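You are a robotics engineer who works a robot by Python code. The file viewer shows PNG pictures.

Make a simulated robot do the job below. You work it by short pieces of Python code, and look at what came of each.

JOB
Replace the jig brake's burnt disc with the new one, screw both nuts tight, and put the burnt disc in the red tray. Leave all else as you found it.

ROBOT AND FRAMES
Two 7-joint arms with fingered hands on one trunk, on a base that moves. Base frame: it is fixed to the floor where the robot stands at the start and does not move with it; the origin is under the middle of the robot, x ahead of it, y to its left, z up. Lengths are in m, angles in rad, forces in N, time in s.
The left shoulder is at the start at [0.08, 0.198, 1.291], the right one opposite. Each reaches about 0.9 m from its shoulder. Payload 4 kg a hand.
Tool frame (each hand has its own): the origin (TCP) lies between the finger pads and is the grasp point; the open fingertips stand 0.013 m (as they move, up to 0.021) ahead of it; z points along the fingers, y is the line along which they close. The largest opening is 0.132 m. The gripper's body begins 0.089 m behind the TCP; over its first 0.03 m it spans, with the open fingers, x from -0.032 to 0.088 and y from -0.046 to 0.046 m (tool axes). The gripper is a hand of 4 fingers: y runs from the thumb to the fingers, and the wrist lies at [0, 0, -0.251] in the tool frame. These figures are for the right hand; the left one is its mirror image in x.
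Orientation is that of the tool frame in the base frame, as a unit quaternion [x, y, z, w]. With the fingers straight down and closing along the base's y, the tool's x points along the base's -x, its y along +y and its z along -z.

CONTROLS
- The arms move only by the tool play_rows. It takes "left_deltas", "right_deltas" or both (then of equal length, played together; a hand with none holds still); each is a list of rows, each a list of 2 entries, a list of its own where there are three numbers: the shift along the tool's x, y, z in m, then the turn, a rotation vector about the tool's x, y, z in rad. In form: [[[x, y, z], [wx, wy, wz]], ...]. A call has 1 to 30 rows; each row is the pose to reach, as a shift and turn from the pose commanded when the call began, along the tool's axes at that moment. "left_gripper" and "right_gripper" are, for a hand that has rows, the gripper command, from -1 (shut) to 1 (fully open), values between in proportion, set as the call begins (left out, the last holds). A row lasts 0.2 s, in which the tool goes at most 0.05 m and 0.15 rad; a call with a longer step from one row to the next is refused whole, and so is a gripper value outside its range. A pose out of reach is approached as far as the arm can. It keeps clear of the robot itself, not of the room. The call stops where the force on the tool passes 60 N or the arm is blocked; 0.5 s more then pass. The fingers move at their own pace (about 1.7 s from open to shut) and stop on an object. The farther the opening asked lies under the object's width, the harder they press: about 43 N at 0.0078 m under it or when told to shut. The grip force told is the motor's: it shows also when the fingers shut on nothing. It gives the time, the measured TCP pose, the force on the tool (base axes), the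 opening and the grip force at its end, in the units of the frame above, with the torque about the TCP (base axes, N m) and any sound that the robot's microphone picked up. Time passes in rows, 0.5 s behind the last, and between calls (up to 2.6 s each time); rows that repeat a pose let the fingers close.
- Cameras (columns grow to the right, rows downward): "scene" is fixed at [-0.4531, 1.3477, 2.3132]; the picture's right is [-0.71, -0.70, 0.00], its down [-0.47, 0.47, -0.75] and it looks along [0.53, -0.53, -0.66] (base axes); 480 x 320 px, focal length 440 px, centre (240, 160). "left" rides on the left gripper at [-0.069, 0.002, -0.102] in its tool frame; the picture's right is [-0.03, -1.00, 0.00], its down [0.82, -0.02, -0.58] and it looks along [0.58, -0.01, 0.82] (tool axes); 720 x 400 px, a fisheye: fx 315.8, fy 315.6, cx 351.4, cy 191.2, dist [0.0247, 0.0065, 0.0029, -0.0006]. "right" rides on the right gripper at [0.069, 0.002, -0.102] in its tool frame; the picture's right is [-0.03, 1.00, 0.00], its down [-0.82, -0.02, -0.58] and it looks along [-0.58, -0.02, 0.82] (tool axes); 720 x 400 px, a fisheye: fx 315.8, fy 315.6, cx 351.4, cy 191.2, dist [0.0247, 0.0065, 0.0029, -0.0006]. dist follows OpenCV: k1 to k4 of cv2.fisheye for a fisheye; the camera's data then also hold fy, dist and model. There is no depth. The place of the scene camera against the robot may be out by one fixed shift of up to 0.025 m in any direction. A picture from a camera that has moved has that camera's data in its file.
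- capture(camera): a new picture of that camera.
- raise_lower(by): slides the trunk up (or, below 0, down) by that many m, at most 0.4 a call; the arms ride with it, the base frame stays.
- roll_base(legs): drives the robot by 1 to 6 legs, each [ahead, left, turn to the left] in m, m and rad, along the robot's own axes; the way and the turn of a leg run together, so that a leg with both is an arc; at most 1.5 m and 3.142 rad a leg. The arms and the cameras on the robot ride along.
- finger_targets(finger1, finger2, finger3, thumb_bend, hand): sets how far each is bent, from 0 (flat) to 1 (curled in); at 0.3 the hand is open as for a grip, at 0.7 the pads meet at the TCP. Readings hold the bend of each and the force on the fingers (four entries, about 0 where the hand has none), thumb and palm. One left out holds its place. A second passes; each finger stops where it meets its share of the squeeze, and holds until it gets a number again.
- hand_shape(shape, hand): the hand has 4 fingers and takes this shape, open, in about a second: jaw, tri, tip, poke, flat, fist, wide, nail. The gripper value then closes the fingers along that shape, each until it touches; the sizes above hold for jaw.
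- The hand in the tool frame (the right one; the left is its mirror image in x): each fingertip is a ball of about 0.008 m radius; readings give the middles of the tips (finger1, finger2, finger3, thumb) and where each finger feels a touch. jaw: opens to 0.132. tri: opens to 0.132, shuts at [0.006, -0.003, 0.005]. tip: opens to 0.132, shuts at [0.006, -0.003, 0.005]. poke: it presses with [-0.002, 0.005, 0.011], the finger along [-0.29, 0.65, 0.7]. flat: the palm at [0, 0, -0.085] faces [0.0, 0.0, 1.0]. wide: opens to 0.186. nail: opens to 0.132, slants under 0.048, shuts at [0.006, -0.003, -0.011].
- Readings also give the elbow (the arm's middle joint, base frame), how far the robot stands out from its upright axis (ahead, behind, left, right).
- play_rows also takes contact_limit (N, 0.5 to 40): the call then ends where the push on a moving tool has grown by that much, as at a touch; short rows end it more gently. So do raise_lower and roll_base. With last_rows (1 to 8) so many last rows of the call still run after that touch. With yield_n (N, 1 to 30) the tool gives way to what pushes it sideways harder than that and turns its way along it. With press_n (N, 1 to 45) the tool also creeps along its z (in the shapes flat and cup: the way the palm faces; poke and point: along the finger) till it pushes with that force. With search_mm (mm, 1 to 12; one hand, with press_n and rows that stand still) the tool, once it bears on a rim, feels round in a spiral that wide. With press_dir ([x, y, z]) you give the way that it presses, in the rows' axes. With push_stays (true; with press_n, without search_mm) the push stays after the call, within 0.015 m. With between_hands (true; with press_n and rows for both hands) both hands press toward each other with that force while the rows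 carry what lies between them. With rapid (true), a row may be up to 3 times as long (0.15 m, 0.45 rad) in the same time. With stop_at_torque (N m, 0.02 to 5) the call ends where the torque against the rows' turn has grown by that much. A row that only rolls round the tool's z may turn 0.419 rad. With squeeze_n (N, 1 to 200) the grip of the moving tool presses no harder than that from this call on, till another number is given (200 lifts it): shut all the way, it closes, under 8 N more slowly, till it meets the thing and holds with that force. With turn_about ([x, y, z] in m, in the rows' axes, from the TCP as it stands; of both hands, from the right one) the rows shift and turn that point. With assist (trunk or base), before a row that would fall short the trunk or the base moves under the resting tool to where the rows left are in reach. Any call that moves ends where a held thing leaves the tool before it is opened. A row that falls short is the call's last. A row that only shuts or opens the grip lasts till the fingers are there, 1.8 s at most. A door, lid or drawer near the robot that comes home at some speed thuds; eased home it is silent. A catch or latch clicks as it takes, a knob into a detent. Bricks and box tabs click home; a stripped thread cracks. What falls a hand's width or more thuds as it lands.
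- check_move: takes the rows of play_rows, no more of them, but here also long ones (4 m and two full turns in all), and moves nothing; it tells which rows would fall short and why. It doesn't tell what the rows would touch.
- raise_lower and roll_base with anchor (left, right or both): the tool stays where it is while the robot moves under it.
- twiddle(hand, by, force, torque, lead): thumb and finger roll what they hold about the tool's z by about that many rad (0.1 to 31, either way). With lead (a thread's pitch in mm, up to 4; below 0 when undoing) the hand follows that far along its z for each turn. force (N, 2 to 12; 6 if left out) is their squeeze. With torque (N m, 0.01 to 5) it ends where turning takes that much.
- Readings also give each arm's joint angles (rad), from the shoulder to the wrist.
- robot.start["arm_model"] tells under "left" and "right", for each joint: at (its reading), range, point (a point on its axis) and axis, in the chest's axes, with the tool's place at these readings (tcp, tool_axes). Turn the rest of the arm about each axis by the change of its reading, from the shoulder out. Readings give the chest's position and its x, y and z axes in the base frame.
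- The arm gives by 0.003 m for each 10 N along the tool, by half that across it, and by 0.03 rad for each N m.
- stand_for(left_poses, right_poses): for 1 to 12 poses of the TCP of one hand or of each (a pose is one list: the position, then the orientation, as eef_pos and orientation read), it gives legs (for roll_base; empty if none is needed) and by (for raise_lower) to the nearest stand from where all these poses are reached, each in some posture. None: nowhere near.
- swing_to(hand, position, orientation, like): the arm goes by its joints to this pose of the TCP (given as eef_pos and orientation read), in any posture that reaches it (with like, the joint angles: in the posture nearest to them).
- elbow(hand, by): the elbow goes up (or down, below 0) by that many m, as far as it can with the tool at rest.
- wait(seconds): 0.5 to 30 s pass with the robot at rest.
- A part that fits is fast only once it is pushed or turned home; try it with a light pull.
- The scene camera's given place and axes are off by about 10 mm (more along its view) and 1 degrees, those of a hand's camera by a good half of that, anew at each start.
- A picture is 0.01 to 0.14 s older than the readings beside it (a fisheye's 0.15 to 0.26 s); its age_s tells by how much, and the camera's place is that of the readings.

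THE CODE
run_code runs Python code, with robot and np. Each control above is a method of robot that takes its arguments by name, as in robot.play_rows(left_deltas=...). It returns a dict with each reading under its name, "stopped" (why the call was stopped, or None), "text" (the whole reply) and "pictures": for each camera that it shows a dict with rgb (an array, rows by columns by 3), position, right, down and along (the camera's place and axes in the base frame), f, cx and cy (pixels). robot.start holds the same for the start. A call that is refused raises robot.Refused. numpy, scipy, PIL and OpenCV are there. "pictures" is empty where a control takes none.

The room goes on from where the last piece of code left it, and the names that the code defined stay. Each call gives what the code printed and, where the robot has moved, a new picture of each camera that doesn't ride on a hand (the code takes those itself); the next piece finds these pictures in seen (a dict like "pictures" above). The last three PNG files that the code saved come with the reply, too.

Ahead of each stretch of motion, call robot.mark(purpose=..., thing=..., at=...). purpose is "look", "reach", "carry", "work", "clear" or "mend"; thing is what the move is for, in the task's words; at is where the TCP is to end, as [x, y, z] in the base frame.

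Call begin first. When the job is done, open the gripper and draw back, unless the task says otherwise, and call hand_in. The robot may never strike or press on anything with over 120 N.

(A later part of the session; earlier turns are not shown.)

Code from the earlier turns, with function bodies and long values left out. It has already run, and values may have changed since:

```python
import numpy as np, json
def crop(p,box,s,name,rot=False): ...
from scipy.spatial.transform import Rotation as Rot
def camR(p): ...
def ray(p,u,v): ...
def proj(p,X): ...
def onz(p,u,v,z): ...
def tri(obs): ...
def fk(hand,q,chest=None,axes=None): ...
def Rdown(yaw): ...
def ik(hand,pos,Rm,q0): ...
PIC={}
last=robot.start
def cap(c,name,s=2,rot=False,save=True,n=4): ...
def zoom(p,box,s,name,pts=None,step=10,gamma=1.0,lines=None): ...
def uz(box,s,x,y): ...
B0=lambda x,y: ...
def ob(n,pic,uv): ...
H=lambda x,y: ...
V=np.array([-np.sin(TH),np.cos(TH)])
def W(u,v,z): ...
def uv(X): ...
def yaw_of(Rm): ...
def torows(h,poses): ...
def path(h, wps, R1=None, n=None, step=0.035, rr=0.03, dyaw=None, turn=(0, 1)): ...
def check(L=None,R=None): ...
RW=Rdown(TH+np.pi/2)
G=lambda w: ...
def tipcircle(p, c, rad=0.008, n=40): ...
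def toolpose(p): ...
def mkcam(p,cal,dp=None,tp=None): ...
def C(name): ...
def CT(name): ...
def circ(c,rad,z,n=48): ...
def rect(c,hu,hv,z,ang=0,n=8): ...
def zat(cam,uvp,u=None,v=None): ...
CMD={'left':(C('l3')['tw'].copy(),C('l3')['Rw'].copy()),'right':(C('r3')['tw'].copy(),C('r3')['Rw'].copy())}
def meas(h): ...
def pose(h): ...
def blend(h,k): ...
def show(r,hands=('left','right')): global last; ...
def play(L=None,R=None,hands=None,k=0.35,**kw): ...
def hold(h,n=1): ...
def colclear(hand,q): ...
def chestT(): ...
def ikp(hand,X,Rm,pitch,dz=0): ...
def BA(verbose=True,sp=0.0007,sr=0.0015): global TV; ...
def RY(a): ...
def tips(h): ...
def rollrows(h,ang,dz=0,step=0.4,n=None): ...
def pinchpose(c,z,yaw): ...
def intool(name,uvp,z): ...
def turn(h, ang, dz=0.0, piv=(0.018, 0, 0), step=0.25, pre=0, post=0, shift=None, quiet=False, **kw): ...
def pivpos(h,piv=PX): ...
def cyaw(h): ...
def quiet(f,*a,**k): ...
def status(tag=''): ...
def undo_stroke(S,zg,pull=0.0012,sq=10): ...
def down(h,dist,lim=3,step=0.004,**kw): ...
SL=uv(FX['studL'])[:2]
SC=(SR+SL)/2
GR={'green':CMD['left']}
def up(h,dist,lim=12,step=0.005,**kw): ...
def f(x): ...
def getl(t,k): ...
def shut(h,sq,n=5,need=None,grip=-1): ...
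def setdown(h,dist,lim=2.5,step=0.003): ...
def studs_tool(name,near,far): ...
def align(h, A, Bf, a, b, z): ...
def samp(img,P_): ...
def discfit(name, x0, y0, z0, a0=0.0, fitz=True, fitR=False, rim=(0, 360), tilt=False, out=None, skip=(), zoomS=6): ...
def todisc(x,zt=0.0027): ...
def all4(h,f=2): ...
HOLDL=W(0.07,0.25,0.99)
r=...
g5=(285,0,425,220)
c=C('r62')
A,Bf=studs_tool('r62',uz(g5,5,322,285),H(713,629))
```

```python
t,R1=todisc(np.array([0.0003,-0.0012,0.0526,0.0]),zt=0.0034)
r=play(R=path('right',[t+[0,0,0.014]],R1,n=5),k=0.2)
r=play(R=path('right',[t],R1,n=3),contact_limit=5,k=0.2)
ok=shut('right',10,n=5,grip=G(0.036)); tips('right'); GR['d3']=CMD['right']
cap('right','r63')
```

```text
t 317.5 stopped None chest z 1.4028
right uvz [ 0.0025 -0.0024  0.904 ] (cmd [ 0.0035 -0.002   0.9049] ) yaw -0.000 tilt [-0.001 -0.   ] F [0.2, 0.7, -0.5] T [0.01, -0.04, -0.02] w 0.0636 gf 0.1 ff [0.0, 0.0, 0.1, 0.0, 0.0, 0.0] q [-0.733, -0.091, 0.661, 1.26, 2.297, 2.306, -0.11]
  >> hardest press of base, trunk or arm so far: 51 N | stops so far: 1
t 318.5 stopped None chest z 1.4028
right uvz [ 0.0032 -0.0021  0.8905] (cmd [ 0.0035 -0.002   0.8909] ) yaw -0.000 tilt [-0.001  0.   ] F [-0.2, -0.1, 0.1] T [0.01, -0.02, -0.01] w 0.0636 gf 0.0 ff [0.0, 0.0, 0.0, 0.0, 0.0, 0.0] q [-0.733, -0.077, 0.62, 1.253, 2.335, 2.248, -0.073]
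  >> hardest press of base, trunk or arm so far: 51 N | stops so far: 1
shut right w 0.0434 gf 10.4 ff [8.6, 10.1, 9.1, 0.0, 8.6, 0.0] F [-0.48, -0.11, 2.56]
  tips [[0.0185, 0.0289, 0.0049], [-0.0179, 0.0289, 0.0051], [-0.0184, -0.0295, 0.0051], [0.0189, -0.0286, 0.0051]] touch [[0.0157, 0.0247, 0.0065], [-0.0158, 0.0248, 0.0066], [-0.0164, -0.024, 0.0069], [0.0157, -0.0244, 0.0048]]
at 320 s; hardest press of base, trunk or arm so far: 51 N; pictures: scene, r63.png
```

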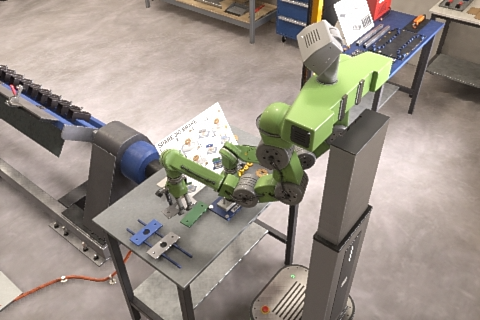

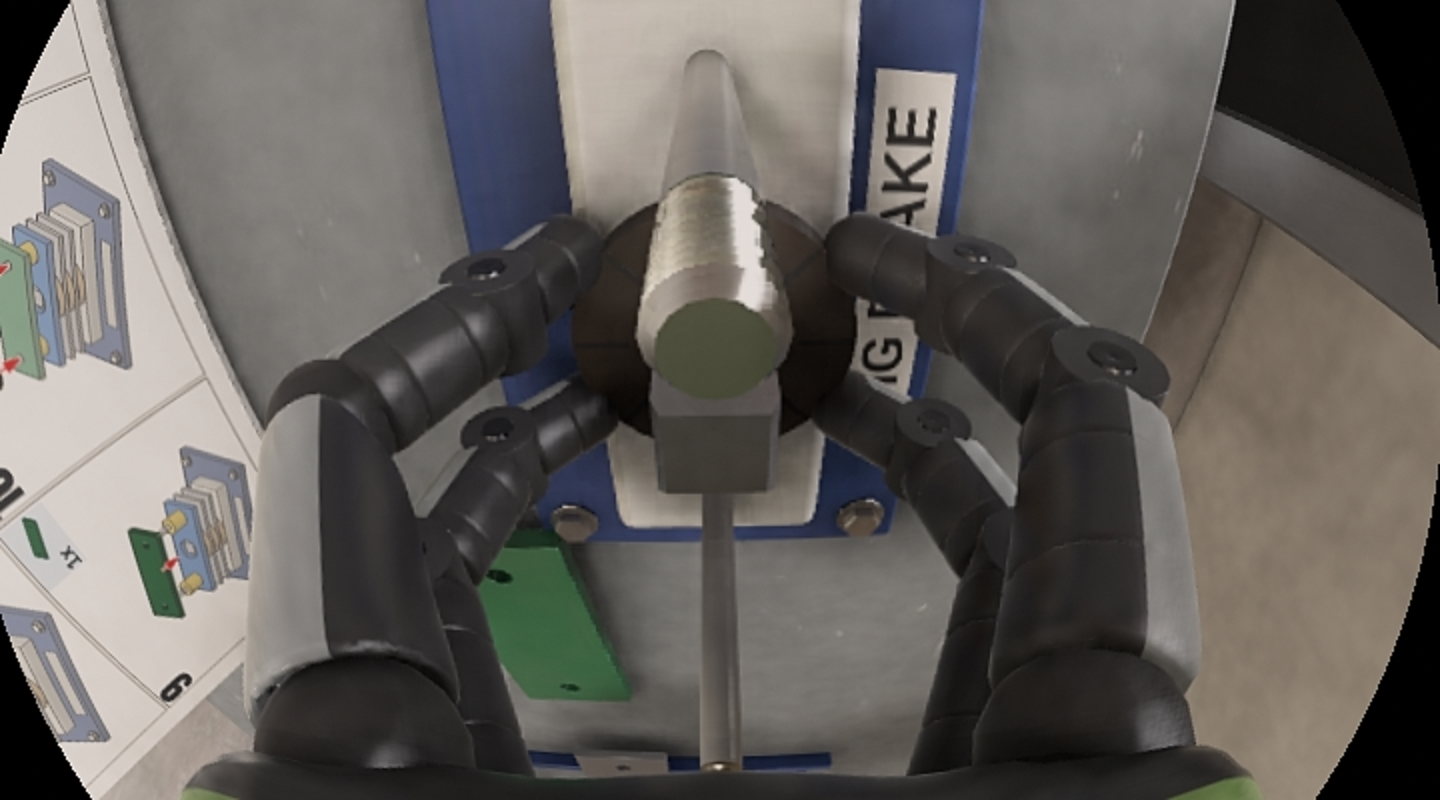

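```python
TR=np.array([0.042,-0.358])
for pt in [(0.04,-0.25,0.97),(0.042,-0.32,0.95),(0.042,-0.358,0.93),(0.042,-0.358,0.87)]:
    print(pt,[round(colclear('right',ikp('right',W(*pt),RY(-np.pi/2),pt_)[0]),3) for pt_ in (0.0,0.15,0.3)])
robot.mark(purpose='carry',thing='burnt disc into the red tray',at=W(*TR,0.869).tolist())
r=up('right',0.048,lim=8,k=0.2)
if not r['stopped'] and all4('right'):
    r=play(R=path('right',[W(*SC,0.998),W(0.03,-0.15,0.998),W(*TR,0.94),W(*TR,0.905)],RY(-np.pi/2),rr=[0.015,0.06,0.03],step=0.027,turn=(0.25,0.92))); print(colclear('right',r['right_joint angles']))
cap('right','r64')
```

```text
(0.04, -0.25, 0.97) [np.float64(0.074), np.float64(0.074), np.float64(0.074)]
(0.042, -0.32, 0.95) [np.float64(0.044), np.float64(0.045), np.float64(0.048)]
(0.042, -0.358, 0.93) [np.float64(0.029), np.float64(0.032), np.float64(0.051)]
(0.042, -0.358, 0.87) [np.float64(0.036), np.float64(0.057), np.float64(0.137)]
t 322.4 stopped None chest z 1.4034
right uvz [ 0.003  -0.0023  0.9395] (cmd [ 0.0034 -0.0021  0.9388] ) yaw -0.000 tilt [0.001 0.002] F [0.3, 0.0, 0.3] T [0.01, 0.02, -0.03] w 0.0433 gf 9.8 ff [8.4, 8.4, 8.5, 0.0, 8.7, 0.0] q [-0.733, -0.122, 0.771, 1.258, 2.197, 2.447, -0.211]
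  >> hardest press of base, trunk or arm so far: 51 N | stops so far: 1
t 327.9 stopped None chest z 1.4027
right uvz [ 0.0417 -0.3569  0.9039] (cmd [ 0.042 -0.358  0.905] ) yaw -1.572 tilt [-0.004  0.003] F [0.6, -0.2, -0.9] T [-0.03, 0.03, -0.01] w 0.0427 gf 9.7 ff [8.6, 8.8, 8.8, 0.1, 8.9, 0.1] q [0.229, -0.199, 0.52, 1.587, 2.192, 2.457, 0.391]
  >> hardest press of base, trunk or arm so far: 51 N | stops so far: 1
0.07981753067933466
at 328 s; hardest press of base, trunk or arm so far: 51 N; pictures: scene, r64.png
```

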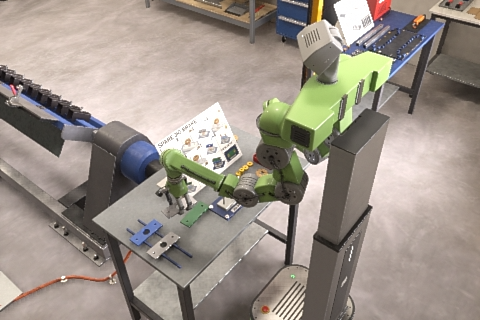

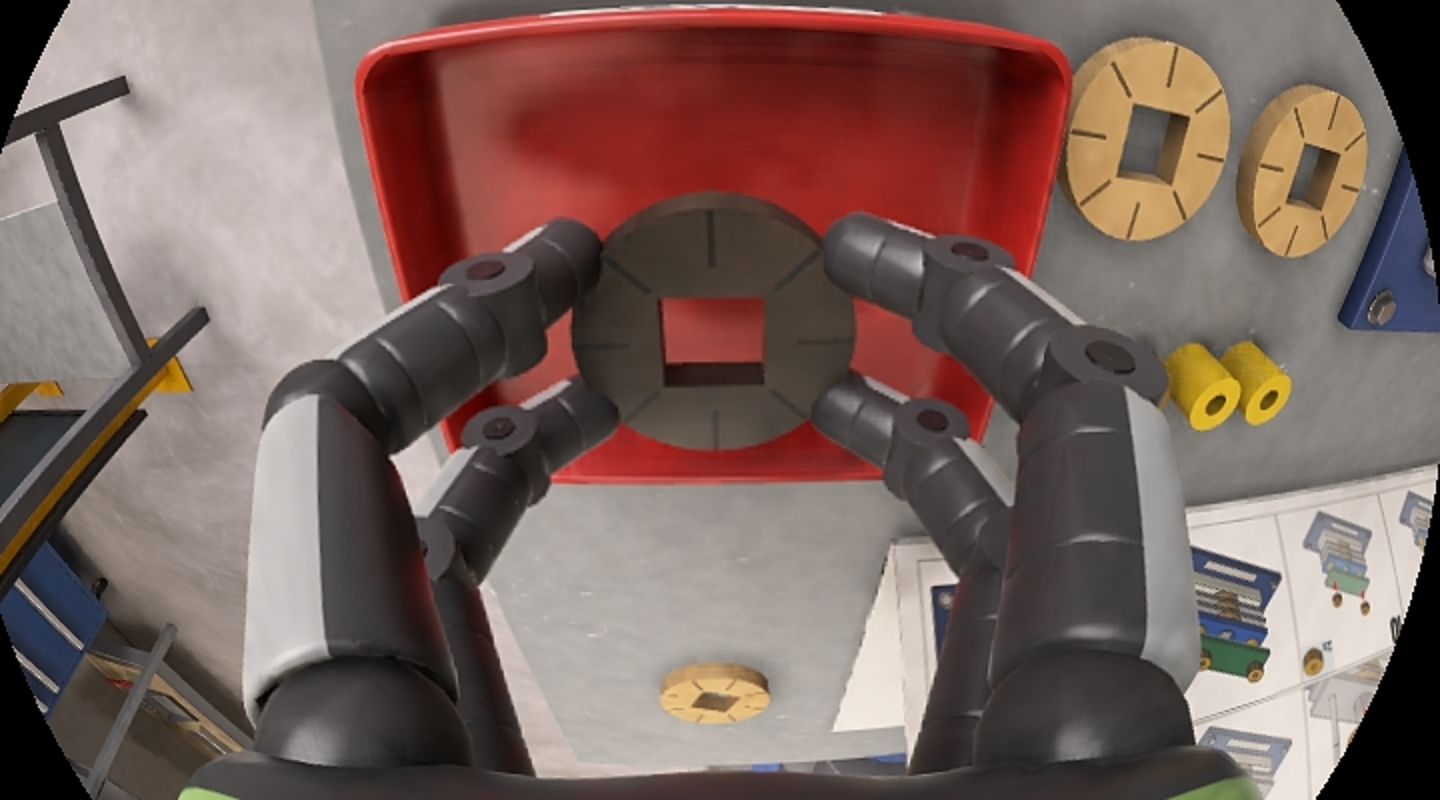

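```python
c=C('r64')
print('rim',[uv(onz(c,*H(x,y),0.881)) for x,y in [(368,130),(1055,140),(700,27),(700,470),(412,300),(1020,262)]])
print('new',uv(onz(c,*H(716,702),0.857)))
q=intool('r64',H(716,702),0.9045-0.857); print(q)
zoom('r64',(320,320,400,375),12,'a',gamma=0.8)
print('placard',uv(onz(c,*H(892,541),0.852)),uv(onz(c,*H(832,731),0.849)),zat(c,H(914,765),v=-0.283))
```

```text
rim [array([-0.0026, -0.4298,  0.881 ]), array([ 0.0028, -0.2812,  0.881 ]), array([-0.0168, -0.3581,  0.881 ]), array([ 0.0962, -0.3612,  0.881 ]), array([ 0.0397, -0.4293,  0.881 ]), array([ 0.033 , -0.2838,  0.881 ])]
new [ 0.2943 -0.3583  0.857 ]
[-0.2562 -0.0013  0.0475]
placard [ 0.1667 -0.2872  0.852 ] [ 0.364  -0.2853  0.849 ] [ 0.2144 -0.283   0.9278]
at 328 s; hardest press of base, trunk or arm so far: 51 N; pictures: a.png
```

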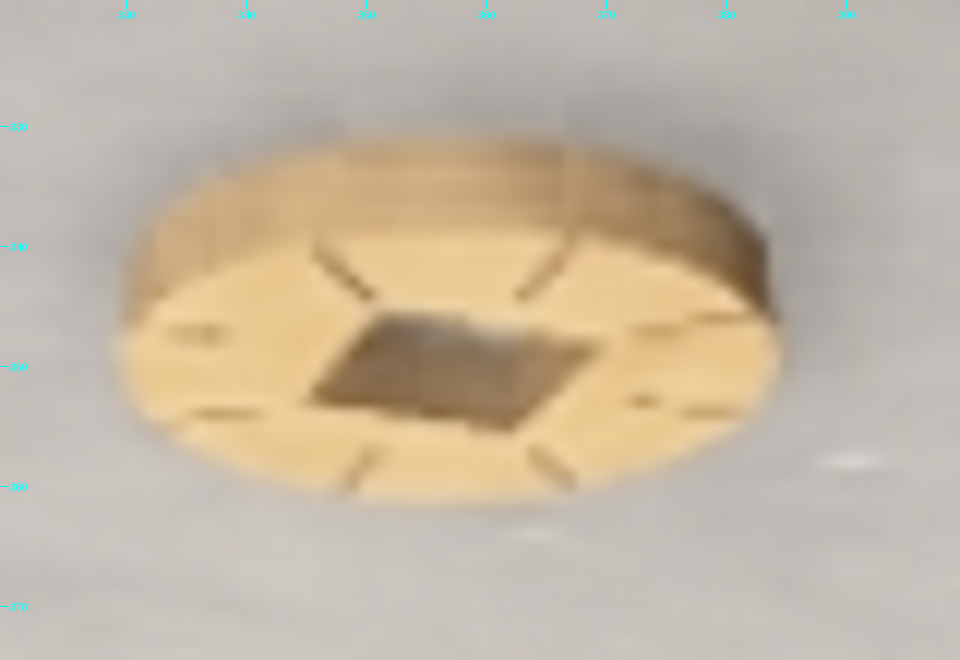

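```python
g6=(320,320,400,375)
cs=np.array([uv(onz(c,*uz(g6,12,x,y),0.8575))[:2] for x,y in [(378,314),(604,348),(517,434),(305,402)]]); print(cs,cs.mean(0))
print([np.arctan2(*(cs[(i+1)%4]-cs[i])[[1,0]]) for i in range(4)])
print('width',np.linalg.norm(uv(onz(c,*uz(g6,12,118,360),0.8575))-uv(onz(c,*uz(g6,12,783,355),0.8575))))
p,Rm=CMD['right']; t=W(0.041,-0.3572,0.88)
rows=[(p+(t-p)*k/5,Rm) for k in range(1,6)]+[(t-[0,0,0.003*k],Rm) for k in range(1,7)]
r=play(R=rows,contact_limit=3); tips('right')
cap('right','r65')
```

```text
[[ 0.2809 -0.3649]
 [ 0.2889 -0.3452]
 [ 0.3072 -0.3528]
 [ 0.2993 -0.3719]] [ 0.2941 -0.3587]
[np.float64(1.1852667669964463), np.float64(-0.39121984022284245), np.float64(-1.9637880700967276), np.float64(2.7769112088693415)]
width 0.058728767573454584
t 330.5 stopped stopped in row 11 (right hand): the force on the tool changed by as much as was asked; the commanded pose now lies on the row's line, as far along as the tool got chest z 1.4026
right uvz [ 0.0413 -0.3572  0.8683] (cmd [ 0.041  -0.3572  0.862 ] ) yaw -1.572 tilt [-0.002  0.003] F [-1.4, 0.1, 0.7] T [0.0, -0.01, 0.0] w 0.0418 gf 9.9 ff [9.4, 9.1, 9.9, 0.0, 8.2, 0.0] q [0.229, -0.164, 0.408, 1.569, 2.314, 2.283, 0.515]
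  >> hardest press of base, trunk or arm so far: 51 N | stops so far: 1 | stopped in row 11 (right hand): the force on the tool changed by as much as was asked; the commanded pose now lies on the row's line, as far along as the tool got
  tips [[0.0176, 0.0273, 0.0055], [-0.0178, 0.0281, 0.0052], [-0.018, -0.028, 0.0053], [0.0189, -0.0286, 0.0051]] touch [[0.0159, 0.0246, 0.0061], [-0.0147, 0.0236, 0.0058], [-0.0154, -0.0241, 0.0064], [0.0159, -0.024, 0.005]]
at 331 s; hardest press of base, trunk or arm so far: 51 N; pictures: scene, r65.png
```

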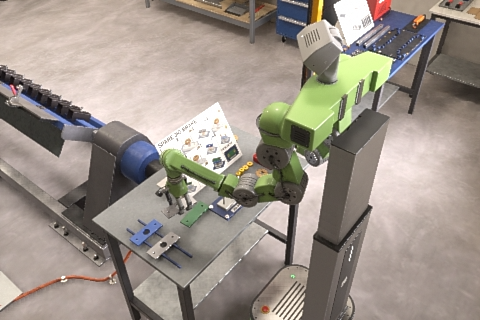

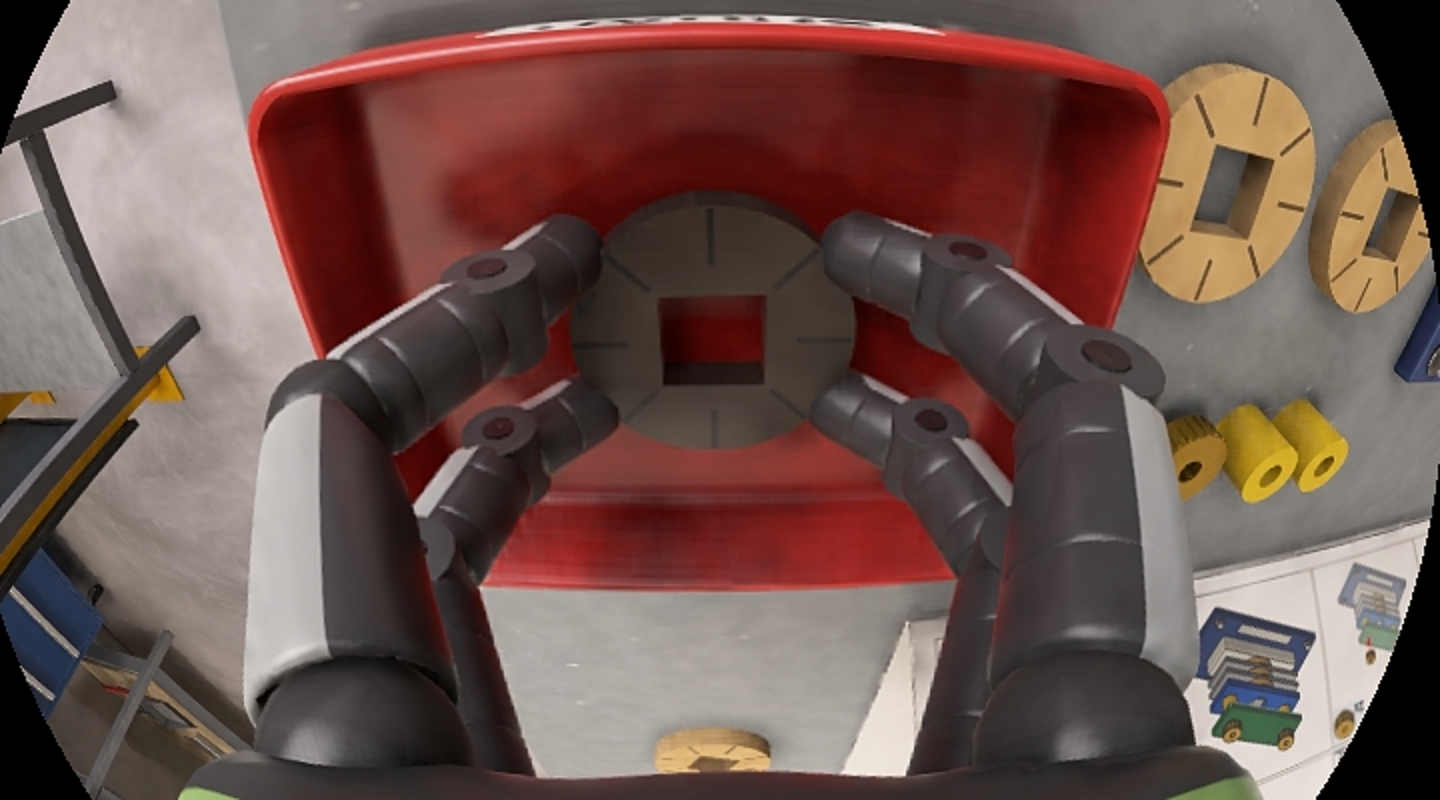

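```python
p,Rm=CMD['right']
robot.mark(purpose='clear',thing='burnt disc in the red tray',at=(p+[0,0,0.03]).tolist())
r=play(R=[(p+[0,0,0.0005],Rm)]*3+[(p+[0,0,0.008],Rm),(p+[0,0,0.03],Rm)],right_gripper=G(0.055),k=0.3)
cap('right','r66')
ND=np.array([0.2935,-0.3587]); RN=RY(-0.3)
for dz in [0,-0.03,-0.05,-0.07,-0.09,-0.11]:
    print(dz,[round(ikp('right',W(*ND,z),RN,-0.2,dz)[1],4) for z in (0.861,0.9,0.94,0.97)], ikp('right',W(*ND,0.861),RN,-0.2,dz)[0].round(2))
check(R=[(W(*ND,0.95),RN),(W(*ND,0.861),RN)])
```

```text
t 333.0 stopped None chest z 1.4027
right uvz [ 0.0404 -0.3569  0.8975] (cmd [ 0.0413 -0.3572  0.8983] ) yaw -1.572 tilt [-0.003  0.004] F [0.8, -0.6, 0.2] T [-0.03, 0.01, 0.01] w 0.0547 gf 0.0 ff [0.1, 0.1, 0.0, 0.0, 0.0, 0.0] q [0.229, -0.195, 0.497, 1.592, 2.215, 2.428, 0.415]
  >> hardest press of base, trunk or arm so far: 51 N | stops so far: 1
0 [np.float64(0.1532), np.float64(0.0457), np.float64(0.0), np.float64(0.0)] [ 0.13  1.11 -0.21  0.33  2.75  1.39 -0.23]
-0.03 [np.float64(0.069), np.float64(0.0), np.float64(0.0), np.float64(0.0)] [ 0.13  1.16 -0.21  0.33  2.71  1.49 -0.26]
-0.05 [np.float64(0.0185), np.float64(0.0), np.float64(0.0), np.float64(0.0)] [ 0.13  1.19 -0.21  0.33  2.68  1.55 -0.29]
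-0.07 [np.float64(0.0), np.float64(0.0), np.float64(0.0), np.float64(0.0)] [ 0.13  1.04  0.1   0.24  2.65  1.64 -0.32]
-0.09 [np.float64(0.0), np.float64(0.0), np.float64(0.0), np.float64(0.0)] [ 0.13  0.99  0.3   0.08  2.65  1.64 -0.32]
-0.11 [np.float64(0.0), np.float64(0.0), np.float64(0.0), np.float64(0.0)] [ 0.13  0.95  0.42  0.03  2.63  1.69 -0.34]
right hand would fall short: row 2 (row 2: the arm is stretched; short by 0.046 m and 0.0 rad; the last pose is in reach with the trunk moved by -0.05 m; with assist the robot looks for a place from which the rows are in reach)
right fingertips at the last pose, as now bent (base frame): [[0.871, 0.067, 0.857], [0.877, 0.103, 0.857], [0.948, 0.09, 0.857], [0.94, 0.054, 0.857]]
at 333 s; hardest press of base, trunk or arm so far: 51 N; pictures: scene, r66.png
```

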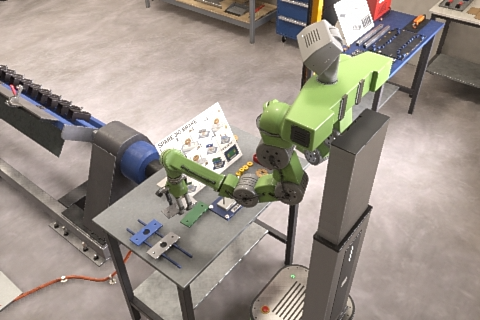

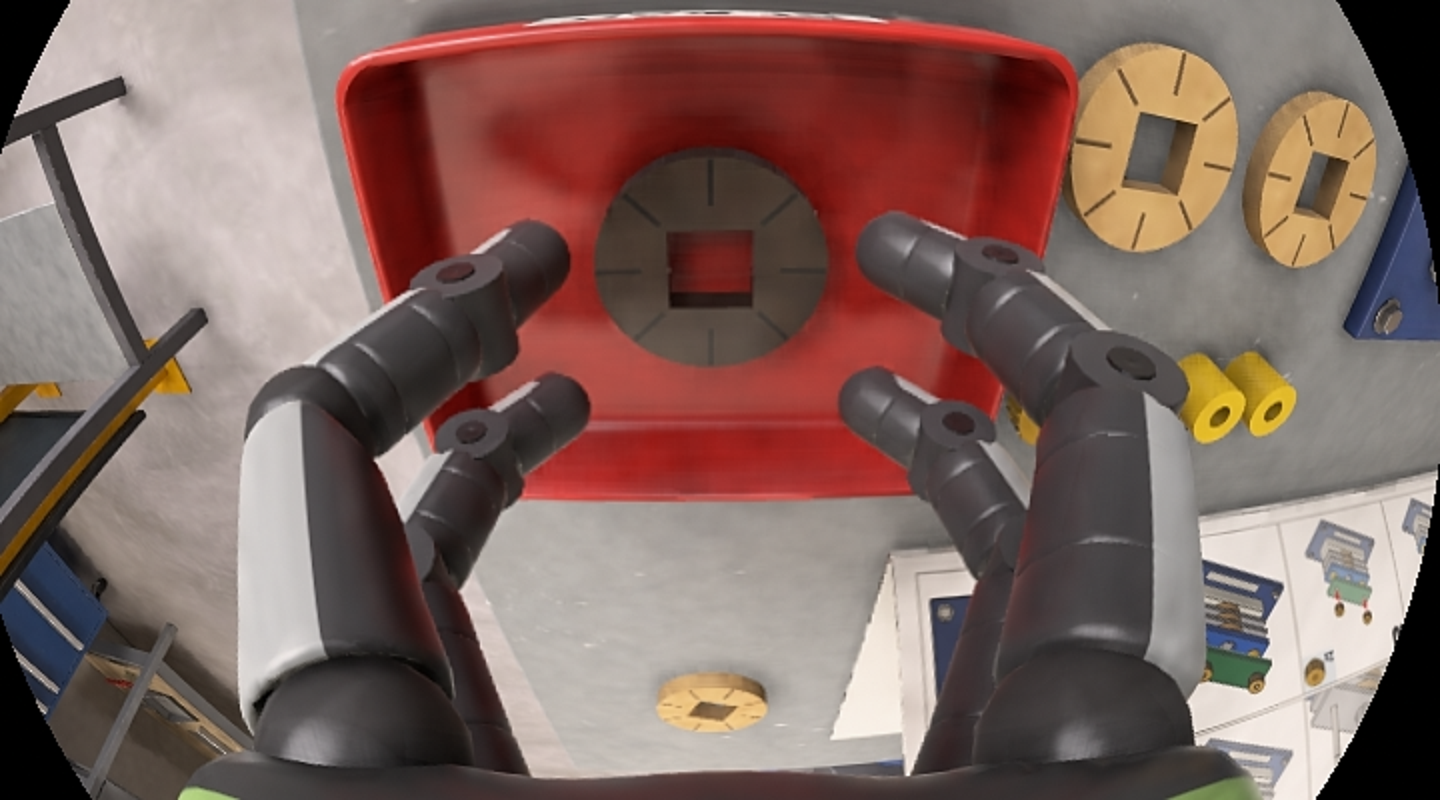

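```python
robot.mark(purpose='reach',thing='new disc',at=W(*ND,0.863).tolist())
r=play(R=path('right',[W(0.07,-0.365,0.935),W(0.17,-0.39,0.955),W(ND[0],-0.368,0.965)],RN,rr=[0.03,0.06],step=0.025,turn=(0.05,0.6),n=20),right_gripper=G(0.064))
cap('right','r67'); s=cap('scene','s67',save=False,n=6); crop(s,(180,70,320,190),8,'a.png')
```

```text
t 337.9 stopped None chest z 1.4019
right uvz [ 0.2928 -0.3675  0.9657] (cmd [ 0.2935 -0.368   0.965 ] ) yaw -0.298 tilt [-0.001 -0.002] F [0.1, -0.2, 0.4] T [0.01, -0.01, 0.01] w 0.0635 gf 0.0 ff [0.0, 0.1, 0.0, 0.0, 0.0, 0.1] q [0.15, 0.885, 0.161, 0.567, 2.498, 1.965, -0.496]
  >> hardest press of base, trunk or arm so far: 51 N | stops so far: 1
at 338 s; hardest press of base, trunk or arm so far: 51 N; pictures: scene, r67.png, a.png
```

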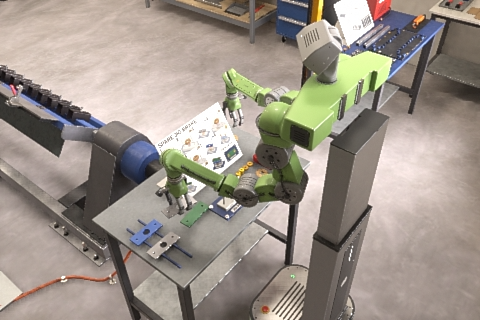

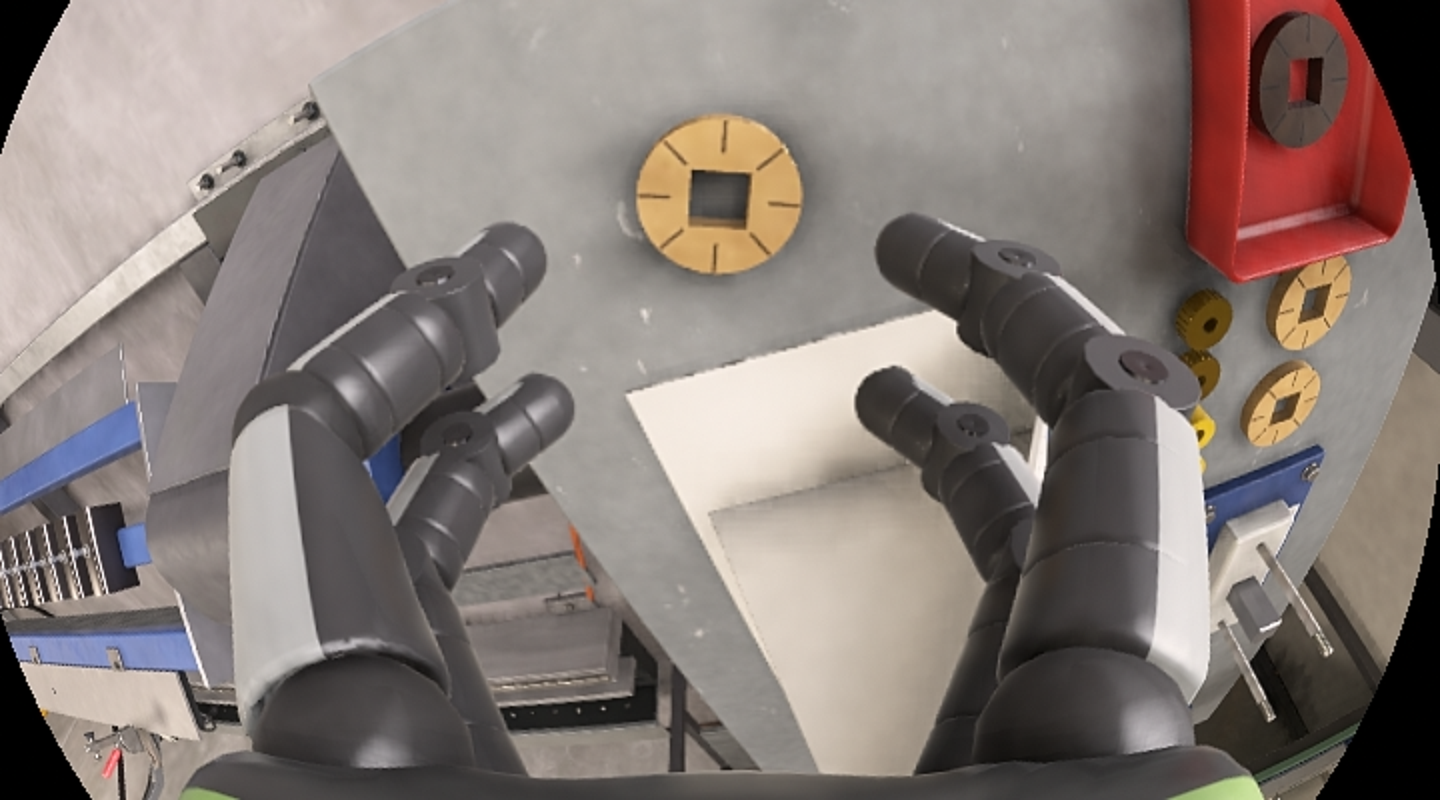

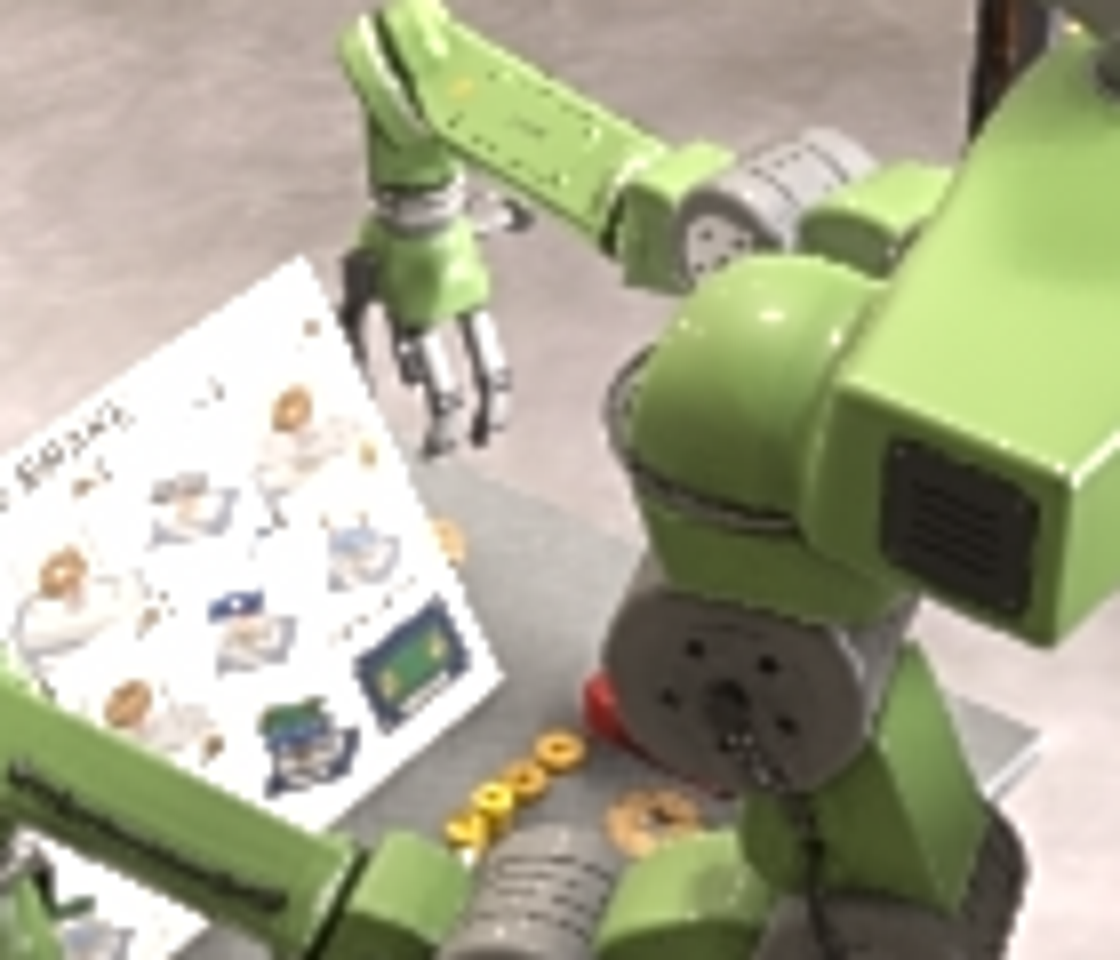

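```python
s=PIC['s67']; sp=lambda x,y:(180+x/8,70+y/8)
off=np.array(sp(503,678))-proj(s,W(0.1667,-0.2872,0.852))[0]; print(off)
top=zat(s,tuple(np.array(sp(300,257))-off),v=-0.286); print('placard top corner',top)
a=np.array([0.1667,-0.2872,0.852]); w=np.array([*ND,0.862+0.251]); d=(top-a)/np.linalg.norm(top-a); tt=np.clip((w-a)@d,0,np.linalg.norm(top-a)); print('wrist to edge',np.linalg.norm(a+tt*d-w))
q=intool('r67',H(720,199),0.965-0.8575); x=discfit('r67',q[0],q[1],q[2],a0=0.085,out='a'); X=C('r67')['tw']+C('r67')['Rw']@x[:3]; print(uv(X))
```

```text
[6.5373 5.6854]
placard top corner [ 0.323 -0.286  1.11 ]
wrist to edge 0.07743403757680814
disc r67 xyz [-0.0076  0.0034  0.1072] ang 0.0874 R 0.0290 tilt [0. 0.] n 48 35 rms mm 0.06
[ 0.2917 -0.3595  0.8585]
at 338 s; hardest press of base, trunk or arm so far: 51 N; pictures: a.png
```

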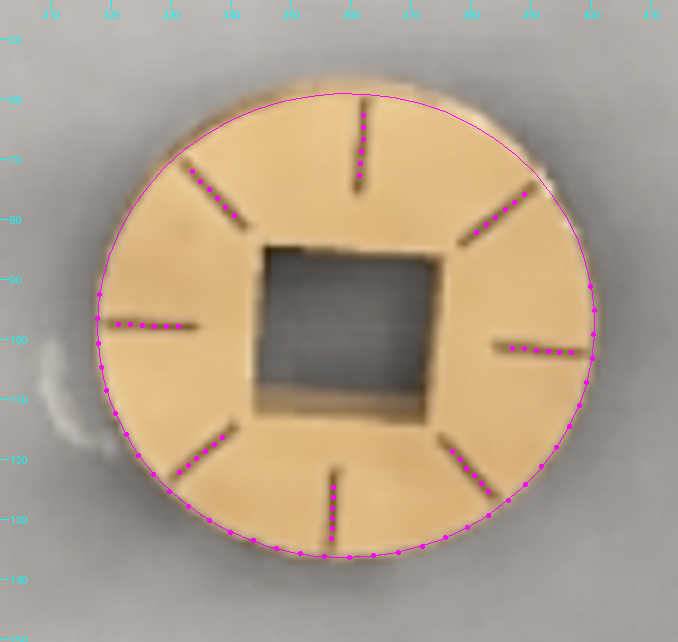

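```python
def trunk(by):
    z0=last['chest position'][2]; r=robot.raise_lower(by=by)
    for h in CMD: CMD[h]=(CMD[h][0]+[0,0,by],CMD[h][1])
    show(r)
    for h in CMD: blend(h,1.0 if np.linalg.norm(meas(h)[0]-CMD[h][0])>0.003 else 0.5)
    return r
r=trunk(-0.07)
cap('right','r68',save=False); x=discfit('r68',-0.0076,0.0034,0.037,a0=0.087,out='b'); s=cap('scene','s68',save=False,n=6); crop(s,(180,70,320,190),8,'a.png')
```

```text
t 339.3 stopped None chest z 1.3326
left uvz [0.0691 0.2481 0.922 ] (cmd [0.07   0.2499 0.9201] ) yaw -0.199 tilt [ 0.003 -0.003] F [0.0, -0.4, -2.3] T [-0.02, -0.04, -0.01] w 0.0494 gf 13.7 ff [12.1, 11.9, 11.6, 0.1, 12.5, 0.1] q [0.342, -0.382, 1.307, 0.993, 2.189, 2.464, -1.496]
right uvz [ 0.294  -0.3684  0.8961] (cmd [ 0.2933 -0.3678  0.8953] ) yaw -0.296 tilt [-0.001 -0.003] F [-0.8, 0.0, 0.3] T [-0.02, 0.01, 0.03] w 0.0635 gf 0.2 ff [0.0, 0.1, 0.0, 0.1, 0.0, 0.0] q [0.15, 0.897, 0.143, 0.572, 2.498, 1.963, -0.496]
  >> hardest press of base, trunk or arm so far: 51 N | stops so far: 1
disc r68 xyz [-0.0078  0.0029  0.0384] ang 0.0878 R 0.0290 tilt [0. 0.] n 48 35 rms mm 0.05
at 339 s; hardest press of base, trunk or arm so far: 51 N; pictures: scene, b.png, a.png
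```

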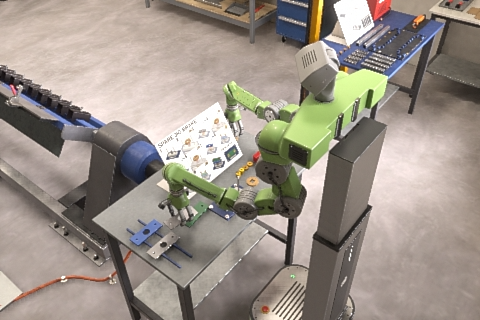

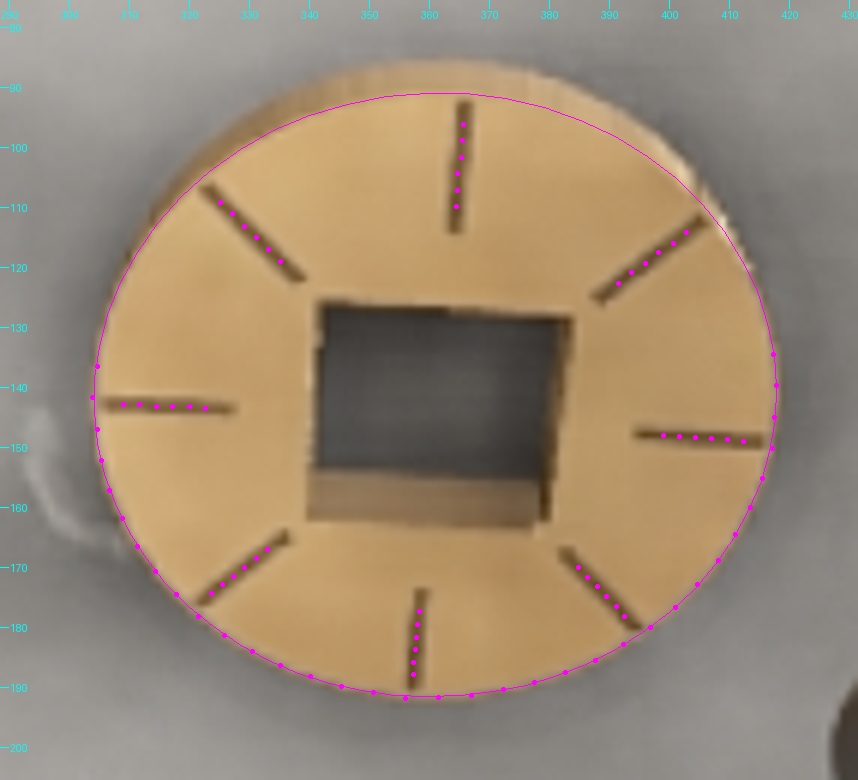

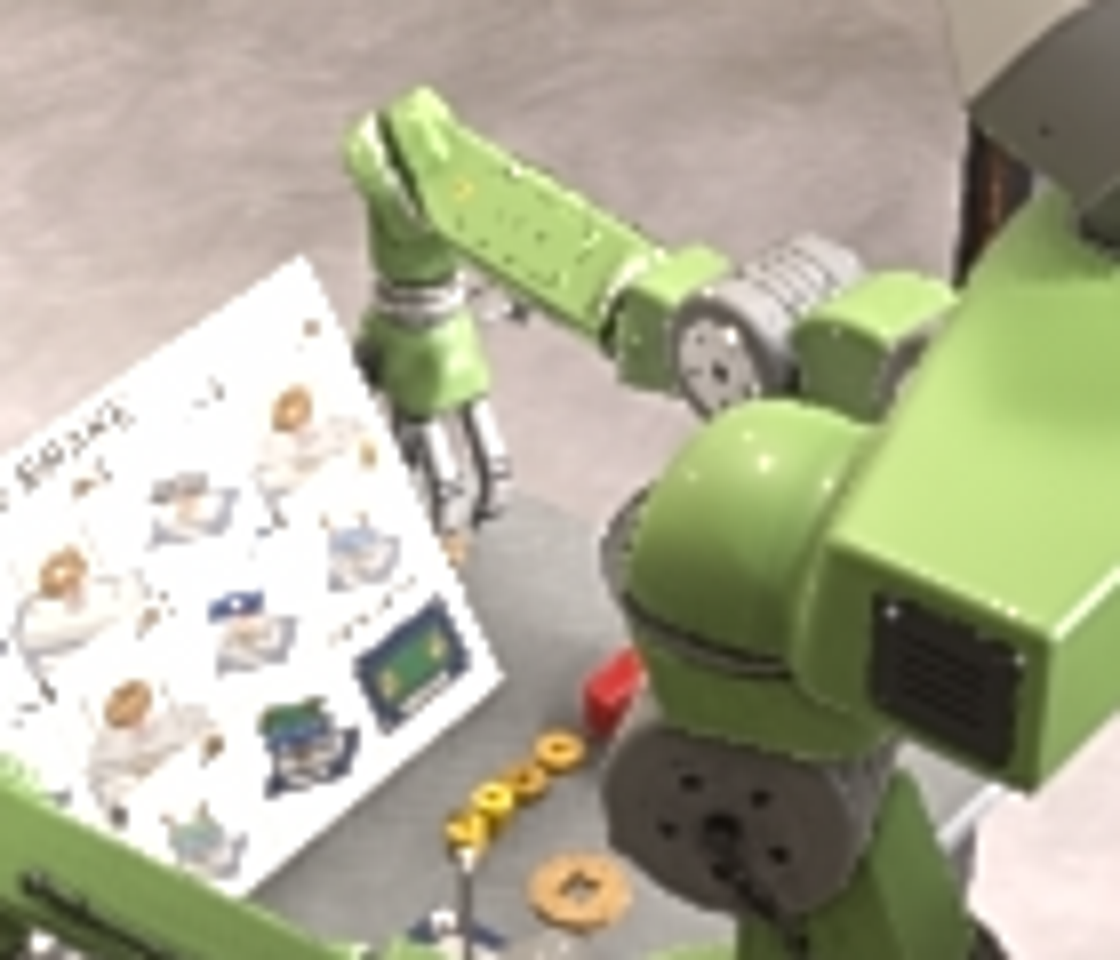

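```python
def pickdisc(x,keepang=0.0):
    p,Rm=CMD['right']; t=p+Rm@(x[:3]-[0,0,0.0062]); R1=Rm@Rot.from_rotvec([0,0,x[3]-keepang]).as_matrix()
    r=quiet(play,R=path('right',[t+[0,0,0.008]],R1,n=5),k=0.2)
    if r['stopped']: return False
    r=setdown('right',0.012,lim=3,step=0.003)
    r=quiet(play,R=hold('right',6),right_gripper=G(0.036),squeeze_n=8,press_n=3)
    print('shut',uv(CMD['right'][0]),'w',r['right_grip_width'],'ff',r['right_finger forces'],'F',r.get('right_mean force')); tips('right')
    return all4('right')
ok=pickdisc(x,keepang=0.07)
cap('right','r69'); x=discfit('r69',0,0,0.005,a0=0.07,tilt=True)
```

```text
setdown right touch [ 0.2926 -0.3614  0.8647] F [0.6, -0.3, 1.3] ff [0.7, 0.0, 0.2, 0.0, 0.1, 0.0] 
shut [ 0.2932 -0.3607  0.8636] w 0.0429 ff [6.2, 7.4, 7.1, 0.1, 5.4, 0.0] F [-0.62, 0.54, 3.15]
  tips [[0.0175, 0.0295, 0.0054], [-0.0177, 0.0287, 0.0048], [-0.018, -0.0288, 0.0048], [0.0183, -0.0284, 0.0049]] touch [[0.0166, 0.0245, 0.0047], [-0.0156, 0.0258, 0.0069], [-0.0155, -0.0242, 0.0068], [0.0147, -0.0237, 0.0057]]
disc r69 xyz [-0.0008  0.0001  0.0063] ang 0.0728 R 0.0290 tilt [ 0.0035 -0.0013] n 48 33 rms mm 0.21
at 345 s; hardest press of base, trunk or arm so far: 51 N; pictures: scene, r69.png
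```

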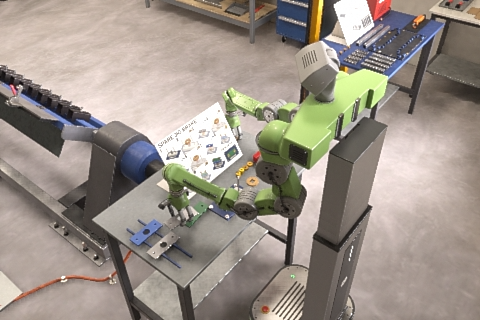

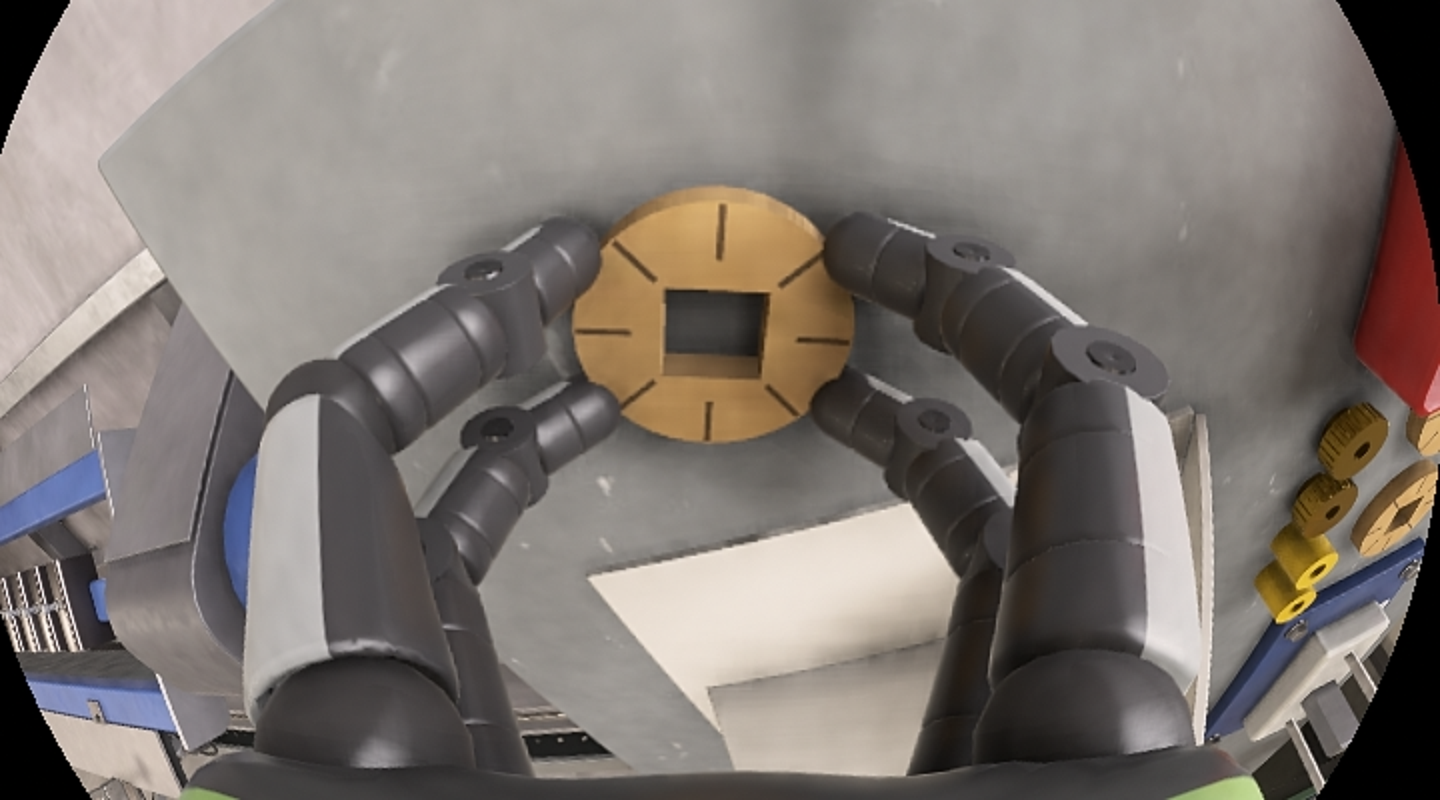

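```python
robot.mark(purpose='carry',thing='new disc onto the hub',at=W(*SC,0.893).tolist())
p,Rm=CMD['right']
r=play(R=[(p+[0,0,0.004],Rm),(p+[0,0,0.010],Rm),(p+np.r_[-0.002*V,0.018],Rm),(p+np.r_[-0.005*V,0.026],Rm)],k=0.3); tips('right')
cap('right','r70'); x=discfit('r70',0,0,0.006,a0=0.07,tilt=True)
```

```text
t 346.0 stopped None chest z 1.3333
right uvz [ 0.2925 -0.365   0.8882] (cmd [ 0.2932 -0.3657  0.8896] ) yaw -0.315 tilt [-0.001 -0.003] F [1.3, -0.1, -0.6] T [0.01, 0.04, 0.0] w 0.0428 gf 7.8 ff [6.1, 5.7, 6.2, 0.1, 5.3, 0.0] q [0.145, 0.908, 0.117, 0.562, 2.513, 1.932, -0.456]
  >> hardest press of base, trunk or arm so far: 51 N | stops so far: 1
  tips [[0.0175, 0.0295, 0.0054], [-0.0177, 0.0287, 0.0048], [-0.018, -0.0288, 0.0048], [0.0183, -0.0284, 0.0049]] touch [[0.0163, 0.0239, 0.0051], [-0.0152, 0.0242, 0.0058], [-0.0159, -0.0237, 0.0046], [0.0144, -0.0238, 0.0052]]
disc r70 xyz [-0.0009  0.0001  0.0065] ang 0.0731 R 0.0290 tilt [0.0013 0.0001] n 48 33 rms mm 0.21
at 346 s; hardest press of base, trunk or arm so far: 51 N; pictures: scene, r70.png
```

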